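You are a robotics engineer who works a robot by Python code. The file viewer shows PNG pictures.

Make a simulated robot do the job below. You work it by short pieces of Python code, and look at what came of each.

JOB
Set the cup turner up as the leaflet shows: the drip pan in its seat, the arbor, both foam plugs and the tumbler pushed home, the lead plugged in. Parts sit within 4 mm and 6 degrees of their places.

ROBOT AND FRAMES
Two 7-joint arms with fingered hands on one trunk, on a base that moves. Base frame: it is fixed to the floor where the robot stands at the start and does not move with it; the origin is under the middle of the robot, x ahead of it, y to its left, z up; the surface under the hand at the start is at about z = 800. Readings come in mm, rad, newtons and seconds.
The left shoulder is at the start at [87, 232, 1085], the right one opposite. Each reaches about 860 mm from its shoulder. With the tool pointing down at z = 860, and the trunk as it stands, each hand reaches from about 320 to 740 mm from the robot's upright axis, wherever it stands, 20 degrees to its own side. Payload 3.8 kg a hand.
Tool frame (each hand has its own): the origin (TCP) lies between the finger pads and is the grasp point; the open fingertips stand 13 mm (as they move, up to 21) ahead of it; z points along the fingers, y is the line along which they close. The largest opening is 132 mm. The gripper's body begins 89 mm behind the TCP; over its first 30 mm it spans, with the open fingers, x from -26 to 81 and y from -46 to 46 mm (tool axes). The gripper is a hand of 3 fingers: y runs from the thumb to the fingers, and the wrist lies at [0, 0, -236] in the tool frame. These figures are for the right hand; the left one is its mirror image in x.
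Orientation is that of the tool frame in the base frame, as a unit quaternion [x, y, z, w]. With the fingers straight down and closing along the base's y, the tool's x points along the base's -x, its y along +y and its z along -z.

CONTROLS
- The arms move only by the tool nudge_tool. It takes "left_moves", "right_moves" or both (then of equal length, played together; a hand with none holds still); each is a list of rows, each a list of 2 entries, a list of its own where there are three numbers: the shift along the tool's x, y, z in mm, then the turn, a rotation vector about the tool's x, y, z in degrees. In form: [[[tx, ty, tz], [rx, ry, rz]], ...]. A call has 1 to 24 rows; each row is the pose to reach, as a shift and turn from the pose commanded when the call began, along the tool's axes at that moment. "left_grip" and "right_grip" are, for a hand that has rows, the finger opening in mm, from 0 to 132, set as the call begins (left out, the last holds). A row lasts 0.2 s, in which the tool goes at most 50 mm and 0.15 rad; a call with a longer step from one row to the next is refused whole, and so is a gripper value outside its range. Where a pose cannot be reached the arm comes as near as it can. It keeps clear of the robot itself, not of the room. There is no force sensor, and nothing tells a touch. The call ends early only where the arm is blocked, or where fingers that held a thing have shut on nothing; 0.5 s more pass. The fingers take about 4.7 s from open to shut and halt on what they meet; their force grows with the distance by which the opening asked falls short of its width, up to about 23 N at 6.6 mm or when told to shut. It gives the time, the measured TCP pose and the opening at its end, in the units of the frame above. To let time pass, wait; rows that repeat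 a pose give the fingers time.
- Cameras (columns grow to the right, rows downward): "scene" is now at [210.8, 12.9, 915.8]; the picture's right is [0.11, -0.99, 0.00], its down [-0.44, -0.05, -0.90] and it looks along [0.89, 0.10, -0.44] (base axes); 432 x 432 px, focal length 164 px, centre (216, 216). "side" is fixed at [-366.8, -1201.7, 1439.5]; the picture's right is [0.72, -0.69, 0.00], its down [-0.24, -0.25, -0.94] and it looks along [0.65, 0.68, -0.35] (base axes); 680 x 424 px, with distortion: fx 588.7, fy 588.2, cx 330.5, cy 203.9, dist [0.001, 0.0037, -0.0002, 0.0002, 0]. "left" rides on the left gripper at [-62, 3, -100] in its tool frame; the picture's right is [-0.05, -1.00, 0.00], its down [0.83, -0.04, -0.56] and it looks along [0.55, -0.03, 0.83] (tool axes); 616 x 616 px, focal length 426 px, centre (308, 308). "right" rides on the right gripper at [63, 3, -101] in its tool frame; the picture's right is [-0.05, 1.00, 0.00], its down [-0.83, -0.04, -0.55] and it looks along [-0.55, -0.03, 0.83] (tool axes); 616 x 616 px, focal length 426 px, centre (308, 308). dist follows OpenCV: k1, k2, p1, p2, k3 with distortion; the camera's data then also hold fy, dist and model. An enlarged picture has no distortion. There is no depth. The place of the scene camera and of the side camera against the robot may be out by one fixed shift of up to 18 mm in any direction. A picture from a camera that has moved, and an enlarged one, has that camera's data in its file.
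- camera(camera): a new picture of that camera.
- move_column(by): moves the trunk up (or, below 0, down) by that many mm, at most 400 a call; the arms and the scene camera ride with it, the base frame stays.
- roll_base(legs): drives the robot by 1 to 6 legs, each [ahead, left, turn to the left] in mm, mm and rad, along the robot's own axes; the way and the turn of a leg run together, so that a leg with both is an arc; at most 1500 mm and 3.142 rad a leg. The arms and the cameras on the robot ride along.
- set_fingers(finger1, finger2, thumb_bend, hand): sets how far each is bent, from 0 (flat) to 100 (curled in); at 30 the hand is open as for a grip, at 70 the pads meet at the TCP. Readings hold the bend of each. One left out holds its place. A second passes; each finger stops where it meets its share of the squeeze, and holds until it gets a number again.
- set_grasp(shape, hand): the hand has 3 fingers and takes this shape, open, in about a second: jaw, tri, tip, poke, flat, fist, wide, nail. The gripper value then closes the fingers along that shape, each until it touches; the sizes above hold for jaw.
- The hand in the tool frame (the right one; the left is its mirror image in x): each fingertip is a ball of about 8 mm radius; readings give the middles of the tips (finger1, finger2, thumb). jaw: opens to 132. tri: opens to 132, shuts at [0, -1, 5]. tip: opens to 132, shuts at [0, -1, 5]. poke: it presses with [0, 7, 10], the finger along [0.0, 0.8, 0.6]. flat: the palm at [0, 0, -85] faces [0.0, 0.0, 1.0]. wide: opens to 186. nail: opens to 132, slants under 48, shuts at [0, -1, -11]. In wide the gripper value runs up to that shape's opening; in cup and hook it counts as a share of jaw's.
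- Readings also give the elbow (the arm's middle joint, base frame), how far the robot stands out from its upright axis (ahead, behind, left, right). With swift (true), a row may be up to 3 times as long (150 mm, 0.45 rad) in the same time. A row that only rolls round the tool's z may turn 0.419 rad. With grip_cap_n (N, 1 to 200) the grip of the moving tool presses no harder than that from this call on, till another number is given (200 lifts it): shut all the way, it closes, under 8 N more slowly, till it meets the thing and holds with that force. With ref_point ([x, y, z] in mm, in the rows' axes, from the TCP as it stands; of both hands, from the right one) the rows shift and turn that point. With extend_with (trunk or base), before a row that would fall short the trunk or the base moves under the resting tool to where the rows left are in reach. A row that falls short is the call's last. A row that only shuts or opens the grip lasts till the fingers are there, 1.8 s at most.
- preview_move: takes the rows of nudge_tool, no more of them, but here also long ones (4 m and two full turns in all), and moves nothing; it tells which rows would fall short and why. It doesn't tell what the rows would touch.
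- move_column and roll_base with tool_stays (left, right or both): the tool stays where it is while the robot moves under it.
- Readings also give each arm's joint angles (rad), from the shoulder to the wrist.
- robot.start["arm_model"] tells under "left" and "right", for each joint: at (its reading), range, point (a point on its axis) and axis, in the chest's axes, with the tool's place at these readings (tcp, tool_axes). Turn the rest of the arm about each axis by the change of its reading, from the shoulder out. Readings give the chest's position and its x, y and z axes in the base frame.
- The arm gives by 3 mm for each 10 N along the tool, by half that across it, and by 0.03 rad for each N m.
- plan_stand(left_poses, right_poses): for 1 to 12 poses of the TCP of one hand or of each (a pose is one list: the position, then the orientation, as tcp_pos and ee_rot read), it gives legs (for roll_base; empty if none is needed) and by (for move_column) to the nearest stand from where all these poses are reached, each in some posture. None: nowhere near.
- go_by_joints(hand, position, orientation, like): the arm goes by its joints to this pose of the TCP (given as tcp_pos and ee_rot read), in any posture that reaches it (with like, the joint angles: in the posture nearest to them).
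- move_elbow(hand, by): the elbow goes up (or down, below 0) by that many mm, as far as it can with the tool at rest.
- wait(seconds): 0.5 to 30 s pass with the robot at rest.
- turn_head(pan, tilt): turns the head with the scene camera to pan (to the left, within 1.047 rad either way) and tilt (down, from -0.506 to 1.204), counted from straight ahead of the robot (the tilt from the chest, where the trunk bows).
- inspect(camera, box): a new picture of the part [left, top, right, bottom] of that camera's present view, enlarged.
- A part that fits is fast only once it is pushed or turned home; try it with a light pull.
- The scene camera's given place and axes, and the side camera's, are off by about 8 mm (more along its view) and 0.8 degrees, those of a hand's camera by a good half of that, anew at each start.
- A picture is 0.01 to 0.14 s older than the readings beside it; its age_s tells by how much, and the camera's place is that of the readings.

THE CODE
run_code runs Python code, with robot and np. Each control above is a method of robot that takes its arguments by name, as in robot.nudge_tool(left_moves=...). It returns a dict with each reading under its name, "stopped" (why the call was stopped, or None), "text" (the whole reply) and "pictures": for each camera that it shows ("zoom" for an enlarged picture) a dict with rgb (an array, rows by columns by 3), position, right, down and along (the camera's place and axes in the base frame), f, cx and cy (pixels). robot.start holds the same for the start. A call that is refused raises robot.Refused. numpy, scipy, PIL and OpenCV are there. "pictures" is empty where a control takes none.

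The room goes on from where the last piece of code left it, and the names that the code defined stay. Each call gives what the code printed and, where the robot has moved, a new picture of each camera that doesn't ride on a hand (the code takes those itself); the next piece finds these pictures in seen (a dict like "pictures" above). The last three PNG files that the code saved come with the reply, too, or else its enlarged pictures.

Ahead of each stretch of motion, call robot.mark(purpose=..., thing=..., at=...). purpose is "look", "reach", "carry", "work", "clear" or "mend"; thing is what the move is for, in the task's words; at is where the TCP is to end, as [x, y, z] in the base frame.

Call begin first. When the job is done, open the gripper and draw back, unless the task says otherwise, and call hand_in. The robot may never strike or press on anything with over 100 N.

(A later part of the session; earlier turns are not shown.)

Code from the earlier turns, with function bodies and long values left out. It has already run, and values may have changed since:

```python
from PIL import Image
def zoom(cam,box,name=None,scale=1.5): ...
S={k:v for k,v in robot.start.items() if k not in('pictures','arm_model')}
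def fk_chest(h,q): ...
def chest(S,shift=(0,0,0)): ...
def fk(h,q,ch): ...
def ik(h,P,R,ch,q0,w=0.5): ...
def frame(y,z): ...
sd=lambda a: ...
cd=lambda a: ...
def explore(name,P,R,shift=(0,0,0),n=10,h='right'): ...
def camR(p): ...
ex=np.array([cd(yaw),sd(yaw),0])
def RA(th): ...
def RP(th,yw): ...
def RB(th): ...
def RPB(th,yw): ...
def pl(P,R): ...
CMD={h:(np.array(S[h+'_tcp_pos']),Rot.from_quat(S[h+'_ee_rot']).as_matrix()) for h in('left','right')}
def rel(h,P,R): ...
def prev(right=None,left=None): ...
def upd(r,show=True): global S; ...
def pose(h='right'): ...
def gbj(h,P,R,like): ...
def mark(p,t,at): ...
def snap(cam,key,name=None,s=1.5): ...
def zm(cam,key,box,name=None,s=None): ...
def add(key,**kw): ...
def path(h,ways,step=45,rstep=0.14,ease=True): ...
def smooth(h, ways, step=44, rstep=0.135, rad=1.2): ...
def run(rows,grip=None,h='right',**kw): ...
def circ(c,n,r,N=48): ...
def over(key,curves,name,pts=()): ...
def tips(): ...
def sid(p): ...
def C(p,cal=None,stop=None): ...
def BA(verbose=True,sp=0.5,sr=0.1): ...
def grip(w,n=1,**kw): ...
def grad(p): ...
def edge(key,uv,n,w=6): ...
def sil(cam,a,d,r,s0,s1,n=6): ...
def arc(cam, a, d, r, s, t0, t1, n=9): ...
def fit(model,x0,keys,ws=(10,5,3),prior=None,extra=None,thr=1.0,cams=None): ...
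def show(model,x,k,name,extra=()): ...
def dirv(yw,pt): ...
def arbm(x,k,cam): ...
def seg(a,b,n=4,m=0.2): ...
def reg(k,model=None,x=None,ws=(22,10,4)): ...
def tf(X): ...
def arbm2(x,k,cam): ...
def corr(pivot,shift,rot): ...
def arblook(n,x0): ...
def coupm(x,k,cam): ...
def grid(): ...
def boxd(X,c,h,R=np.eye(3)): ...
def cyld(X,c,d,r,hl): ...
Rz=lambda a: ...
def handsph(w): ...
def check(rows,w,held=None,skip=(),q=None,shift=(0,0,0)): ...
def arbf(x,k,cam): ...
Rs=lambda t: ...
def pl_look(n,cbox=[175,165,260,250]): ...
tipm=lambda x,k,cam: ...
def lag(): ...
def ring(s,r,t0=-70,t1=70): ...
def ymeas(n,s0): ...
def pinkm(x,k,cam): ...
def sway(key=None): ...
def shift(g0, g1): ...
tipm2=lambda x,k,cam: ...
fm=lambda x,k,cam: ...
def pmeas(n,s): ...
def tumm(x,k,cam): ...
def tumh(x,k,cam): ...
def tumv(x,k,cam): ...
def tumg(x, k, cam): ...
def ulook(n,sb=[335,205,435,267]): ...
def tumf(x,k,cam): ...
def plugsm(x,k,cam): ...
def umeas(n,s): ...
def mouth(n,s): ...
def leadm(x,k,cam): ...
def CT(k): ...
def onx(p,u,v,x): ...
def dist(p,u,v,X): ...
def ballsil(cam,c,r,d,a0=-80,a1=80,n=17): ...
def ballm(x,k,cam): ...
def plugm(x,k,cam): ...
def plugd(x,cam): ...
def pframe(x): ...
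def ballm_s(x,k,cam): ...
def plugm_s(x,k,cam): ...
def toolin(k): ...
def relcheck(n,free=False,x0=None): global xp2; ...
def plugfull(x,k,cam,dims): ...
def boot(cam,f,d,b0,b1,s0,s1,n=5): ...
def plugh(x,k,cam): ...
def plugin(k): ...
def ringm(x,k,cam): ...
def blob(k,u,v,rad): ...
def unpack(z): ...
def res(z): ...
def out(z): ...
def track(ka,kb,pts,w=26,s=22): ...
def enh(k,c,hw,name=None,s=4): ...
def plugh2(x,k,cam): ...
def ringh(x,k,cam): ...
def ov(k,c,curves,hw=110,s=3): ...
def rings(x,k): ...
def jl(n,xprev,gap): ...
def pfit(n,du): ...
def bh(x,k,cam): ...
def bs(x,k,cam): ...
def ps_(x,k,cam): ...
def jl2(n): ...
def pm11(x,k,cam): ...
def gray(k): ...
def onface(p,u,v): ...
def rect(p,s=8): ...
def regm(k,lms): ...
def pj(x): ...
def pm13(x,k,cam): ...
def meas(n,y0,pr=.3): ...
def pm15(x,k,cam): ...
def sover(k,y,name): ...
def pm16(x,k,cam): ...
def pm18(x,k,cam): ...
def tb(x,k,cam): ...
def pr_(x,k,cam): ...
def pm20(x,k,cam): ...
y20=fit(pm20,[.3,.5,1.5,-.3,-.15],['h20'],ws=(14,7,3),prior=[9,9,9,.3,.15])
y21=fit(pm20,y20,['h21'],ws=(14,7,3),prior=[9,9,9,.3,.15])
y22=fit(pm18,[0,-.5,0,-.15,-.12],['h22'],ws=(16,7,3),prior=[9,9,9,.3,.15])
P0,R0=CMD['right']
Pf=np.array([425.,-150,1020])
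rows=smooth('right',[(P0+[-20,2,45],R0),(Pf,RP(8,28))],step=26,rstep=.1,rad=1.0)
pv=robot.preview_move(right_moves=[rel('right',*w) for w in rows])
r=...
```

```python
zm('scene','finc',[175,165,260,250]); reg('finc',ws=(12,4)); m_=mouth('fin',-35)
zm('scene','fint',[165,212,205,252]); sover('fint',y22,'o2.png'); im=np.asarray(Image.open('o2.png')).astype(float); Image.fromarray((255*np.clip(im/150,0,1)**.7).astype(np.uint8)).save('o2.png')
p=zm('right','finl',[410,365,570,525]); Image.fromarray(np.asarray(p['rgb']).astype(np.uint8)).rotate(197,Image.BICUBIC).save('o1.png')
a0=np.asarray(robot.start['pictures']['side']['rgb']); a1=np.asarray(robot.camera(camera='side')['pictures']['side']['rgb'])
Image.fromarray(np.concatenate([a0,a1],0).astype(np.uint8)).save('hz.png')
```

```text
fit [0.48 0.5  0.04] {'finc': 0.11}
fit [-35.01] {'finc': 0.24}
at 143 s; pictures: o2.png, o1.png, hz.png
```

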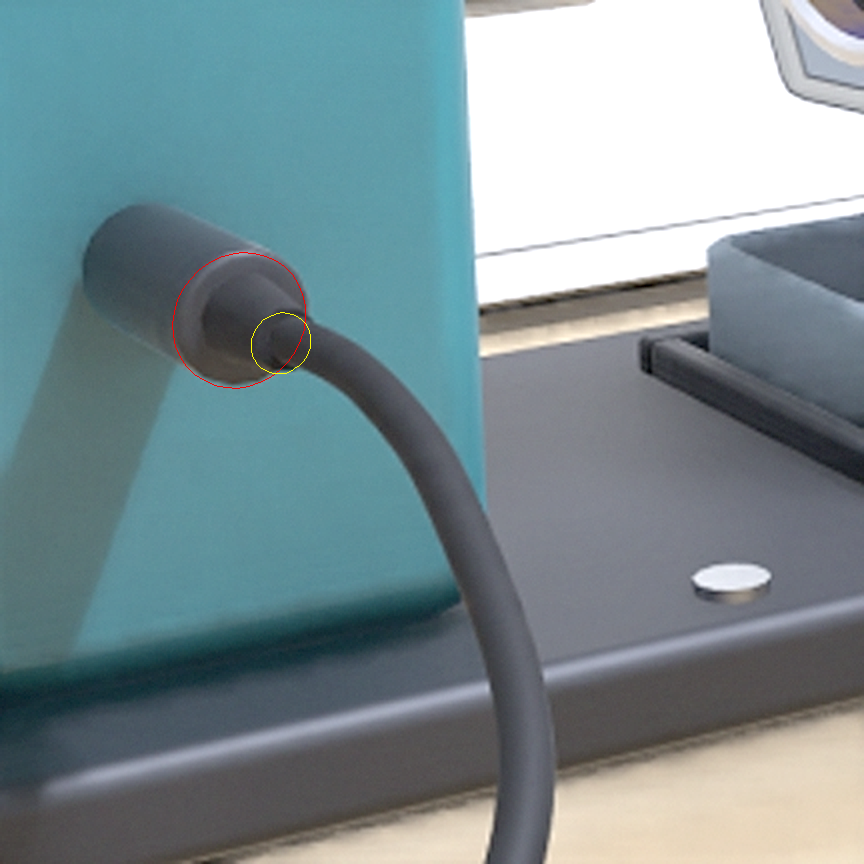

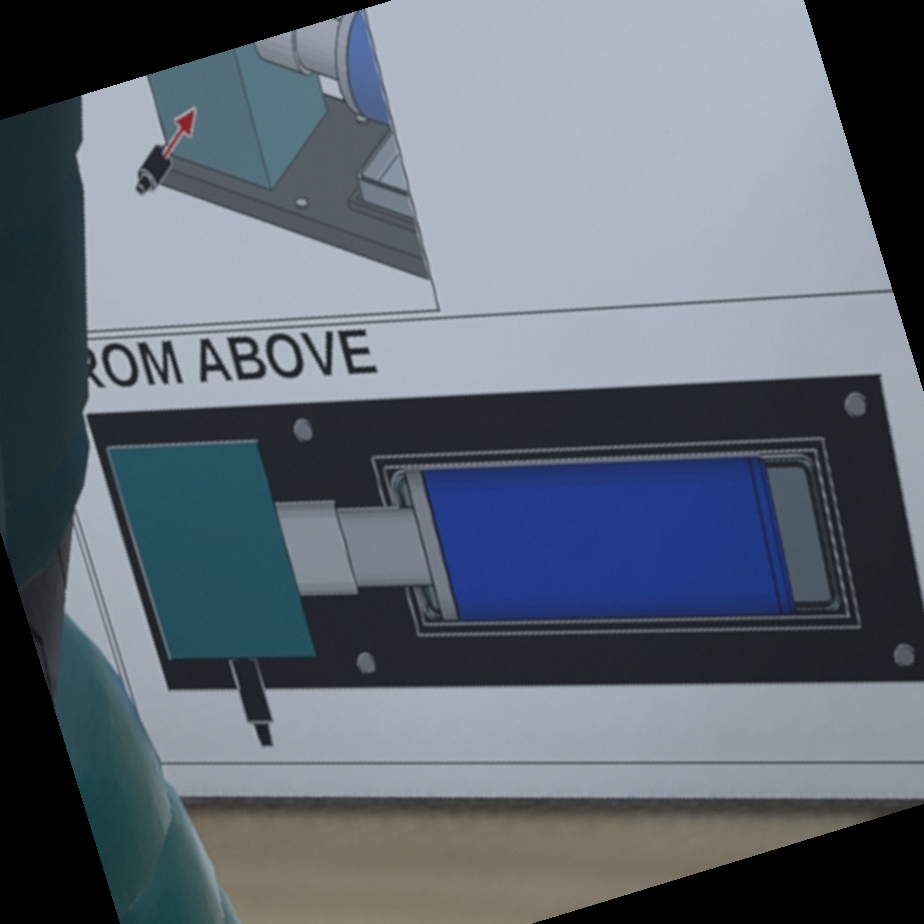

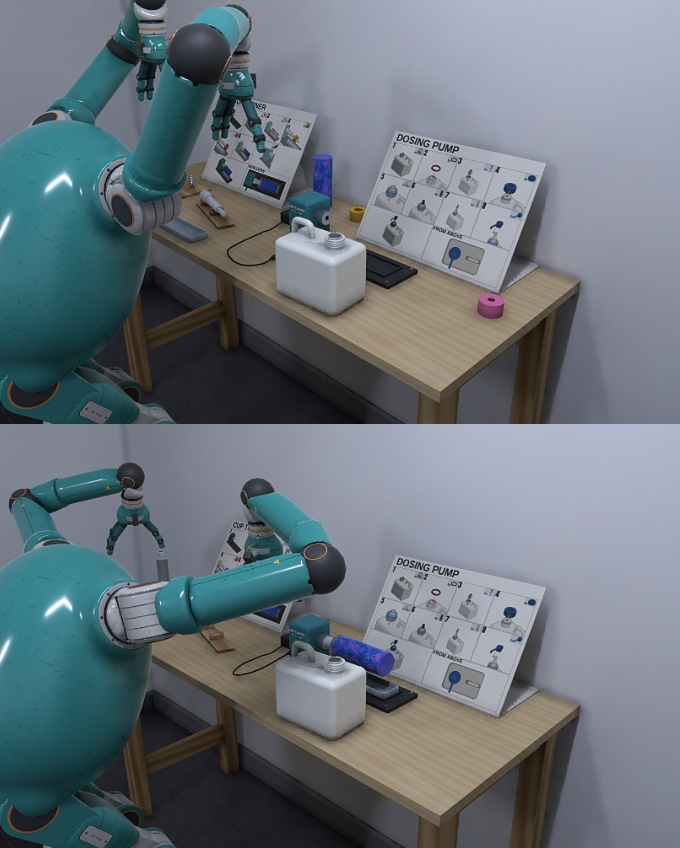

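Request:
hand_in()

```text
Handed in.
```

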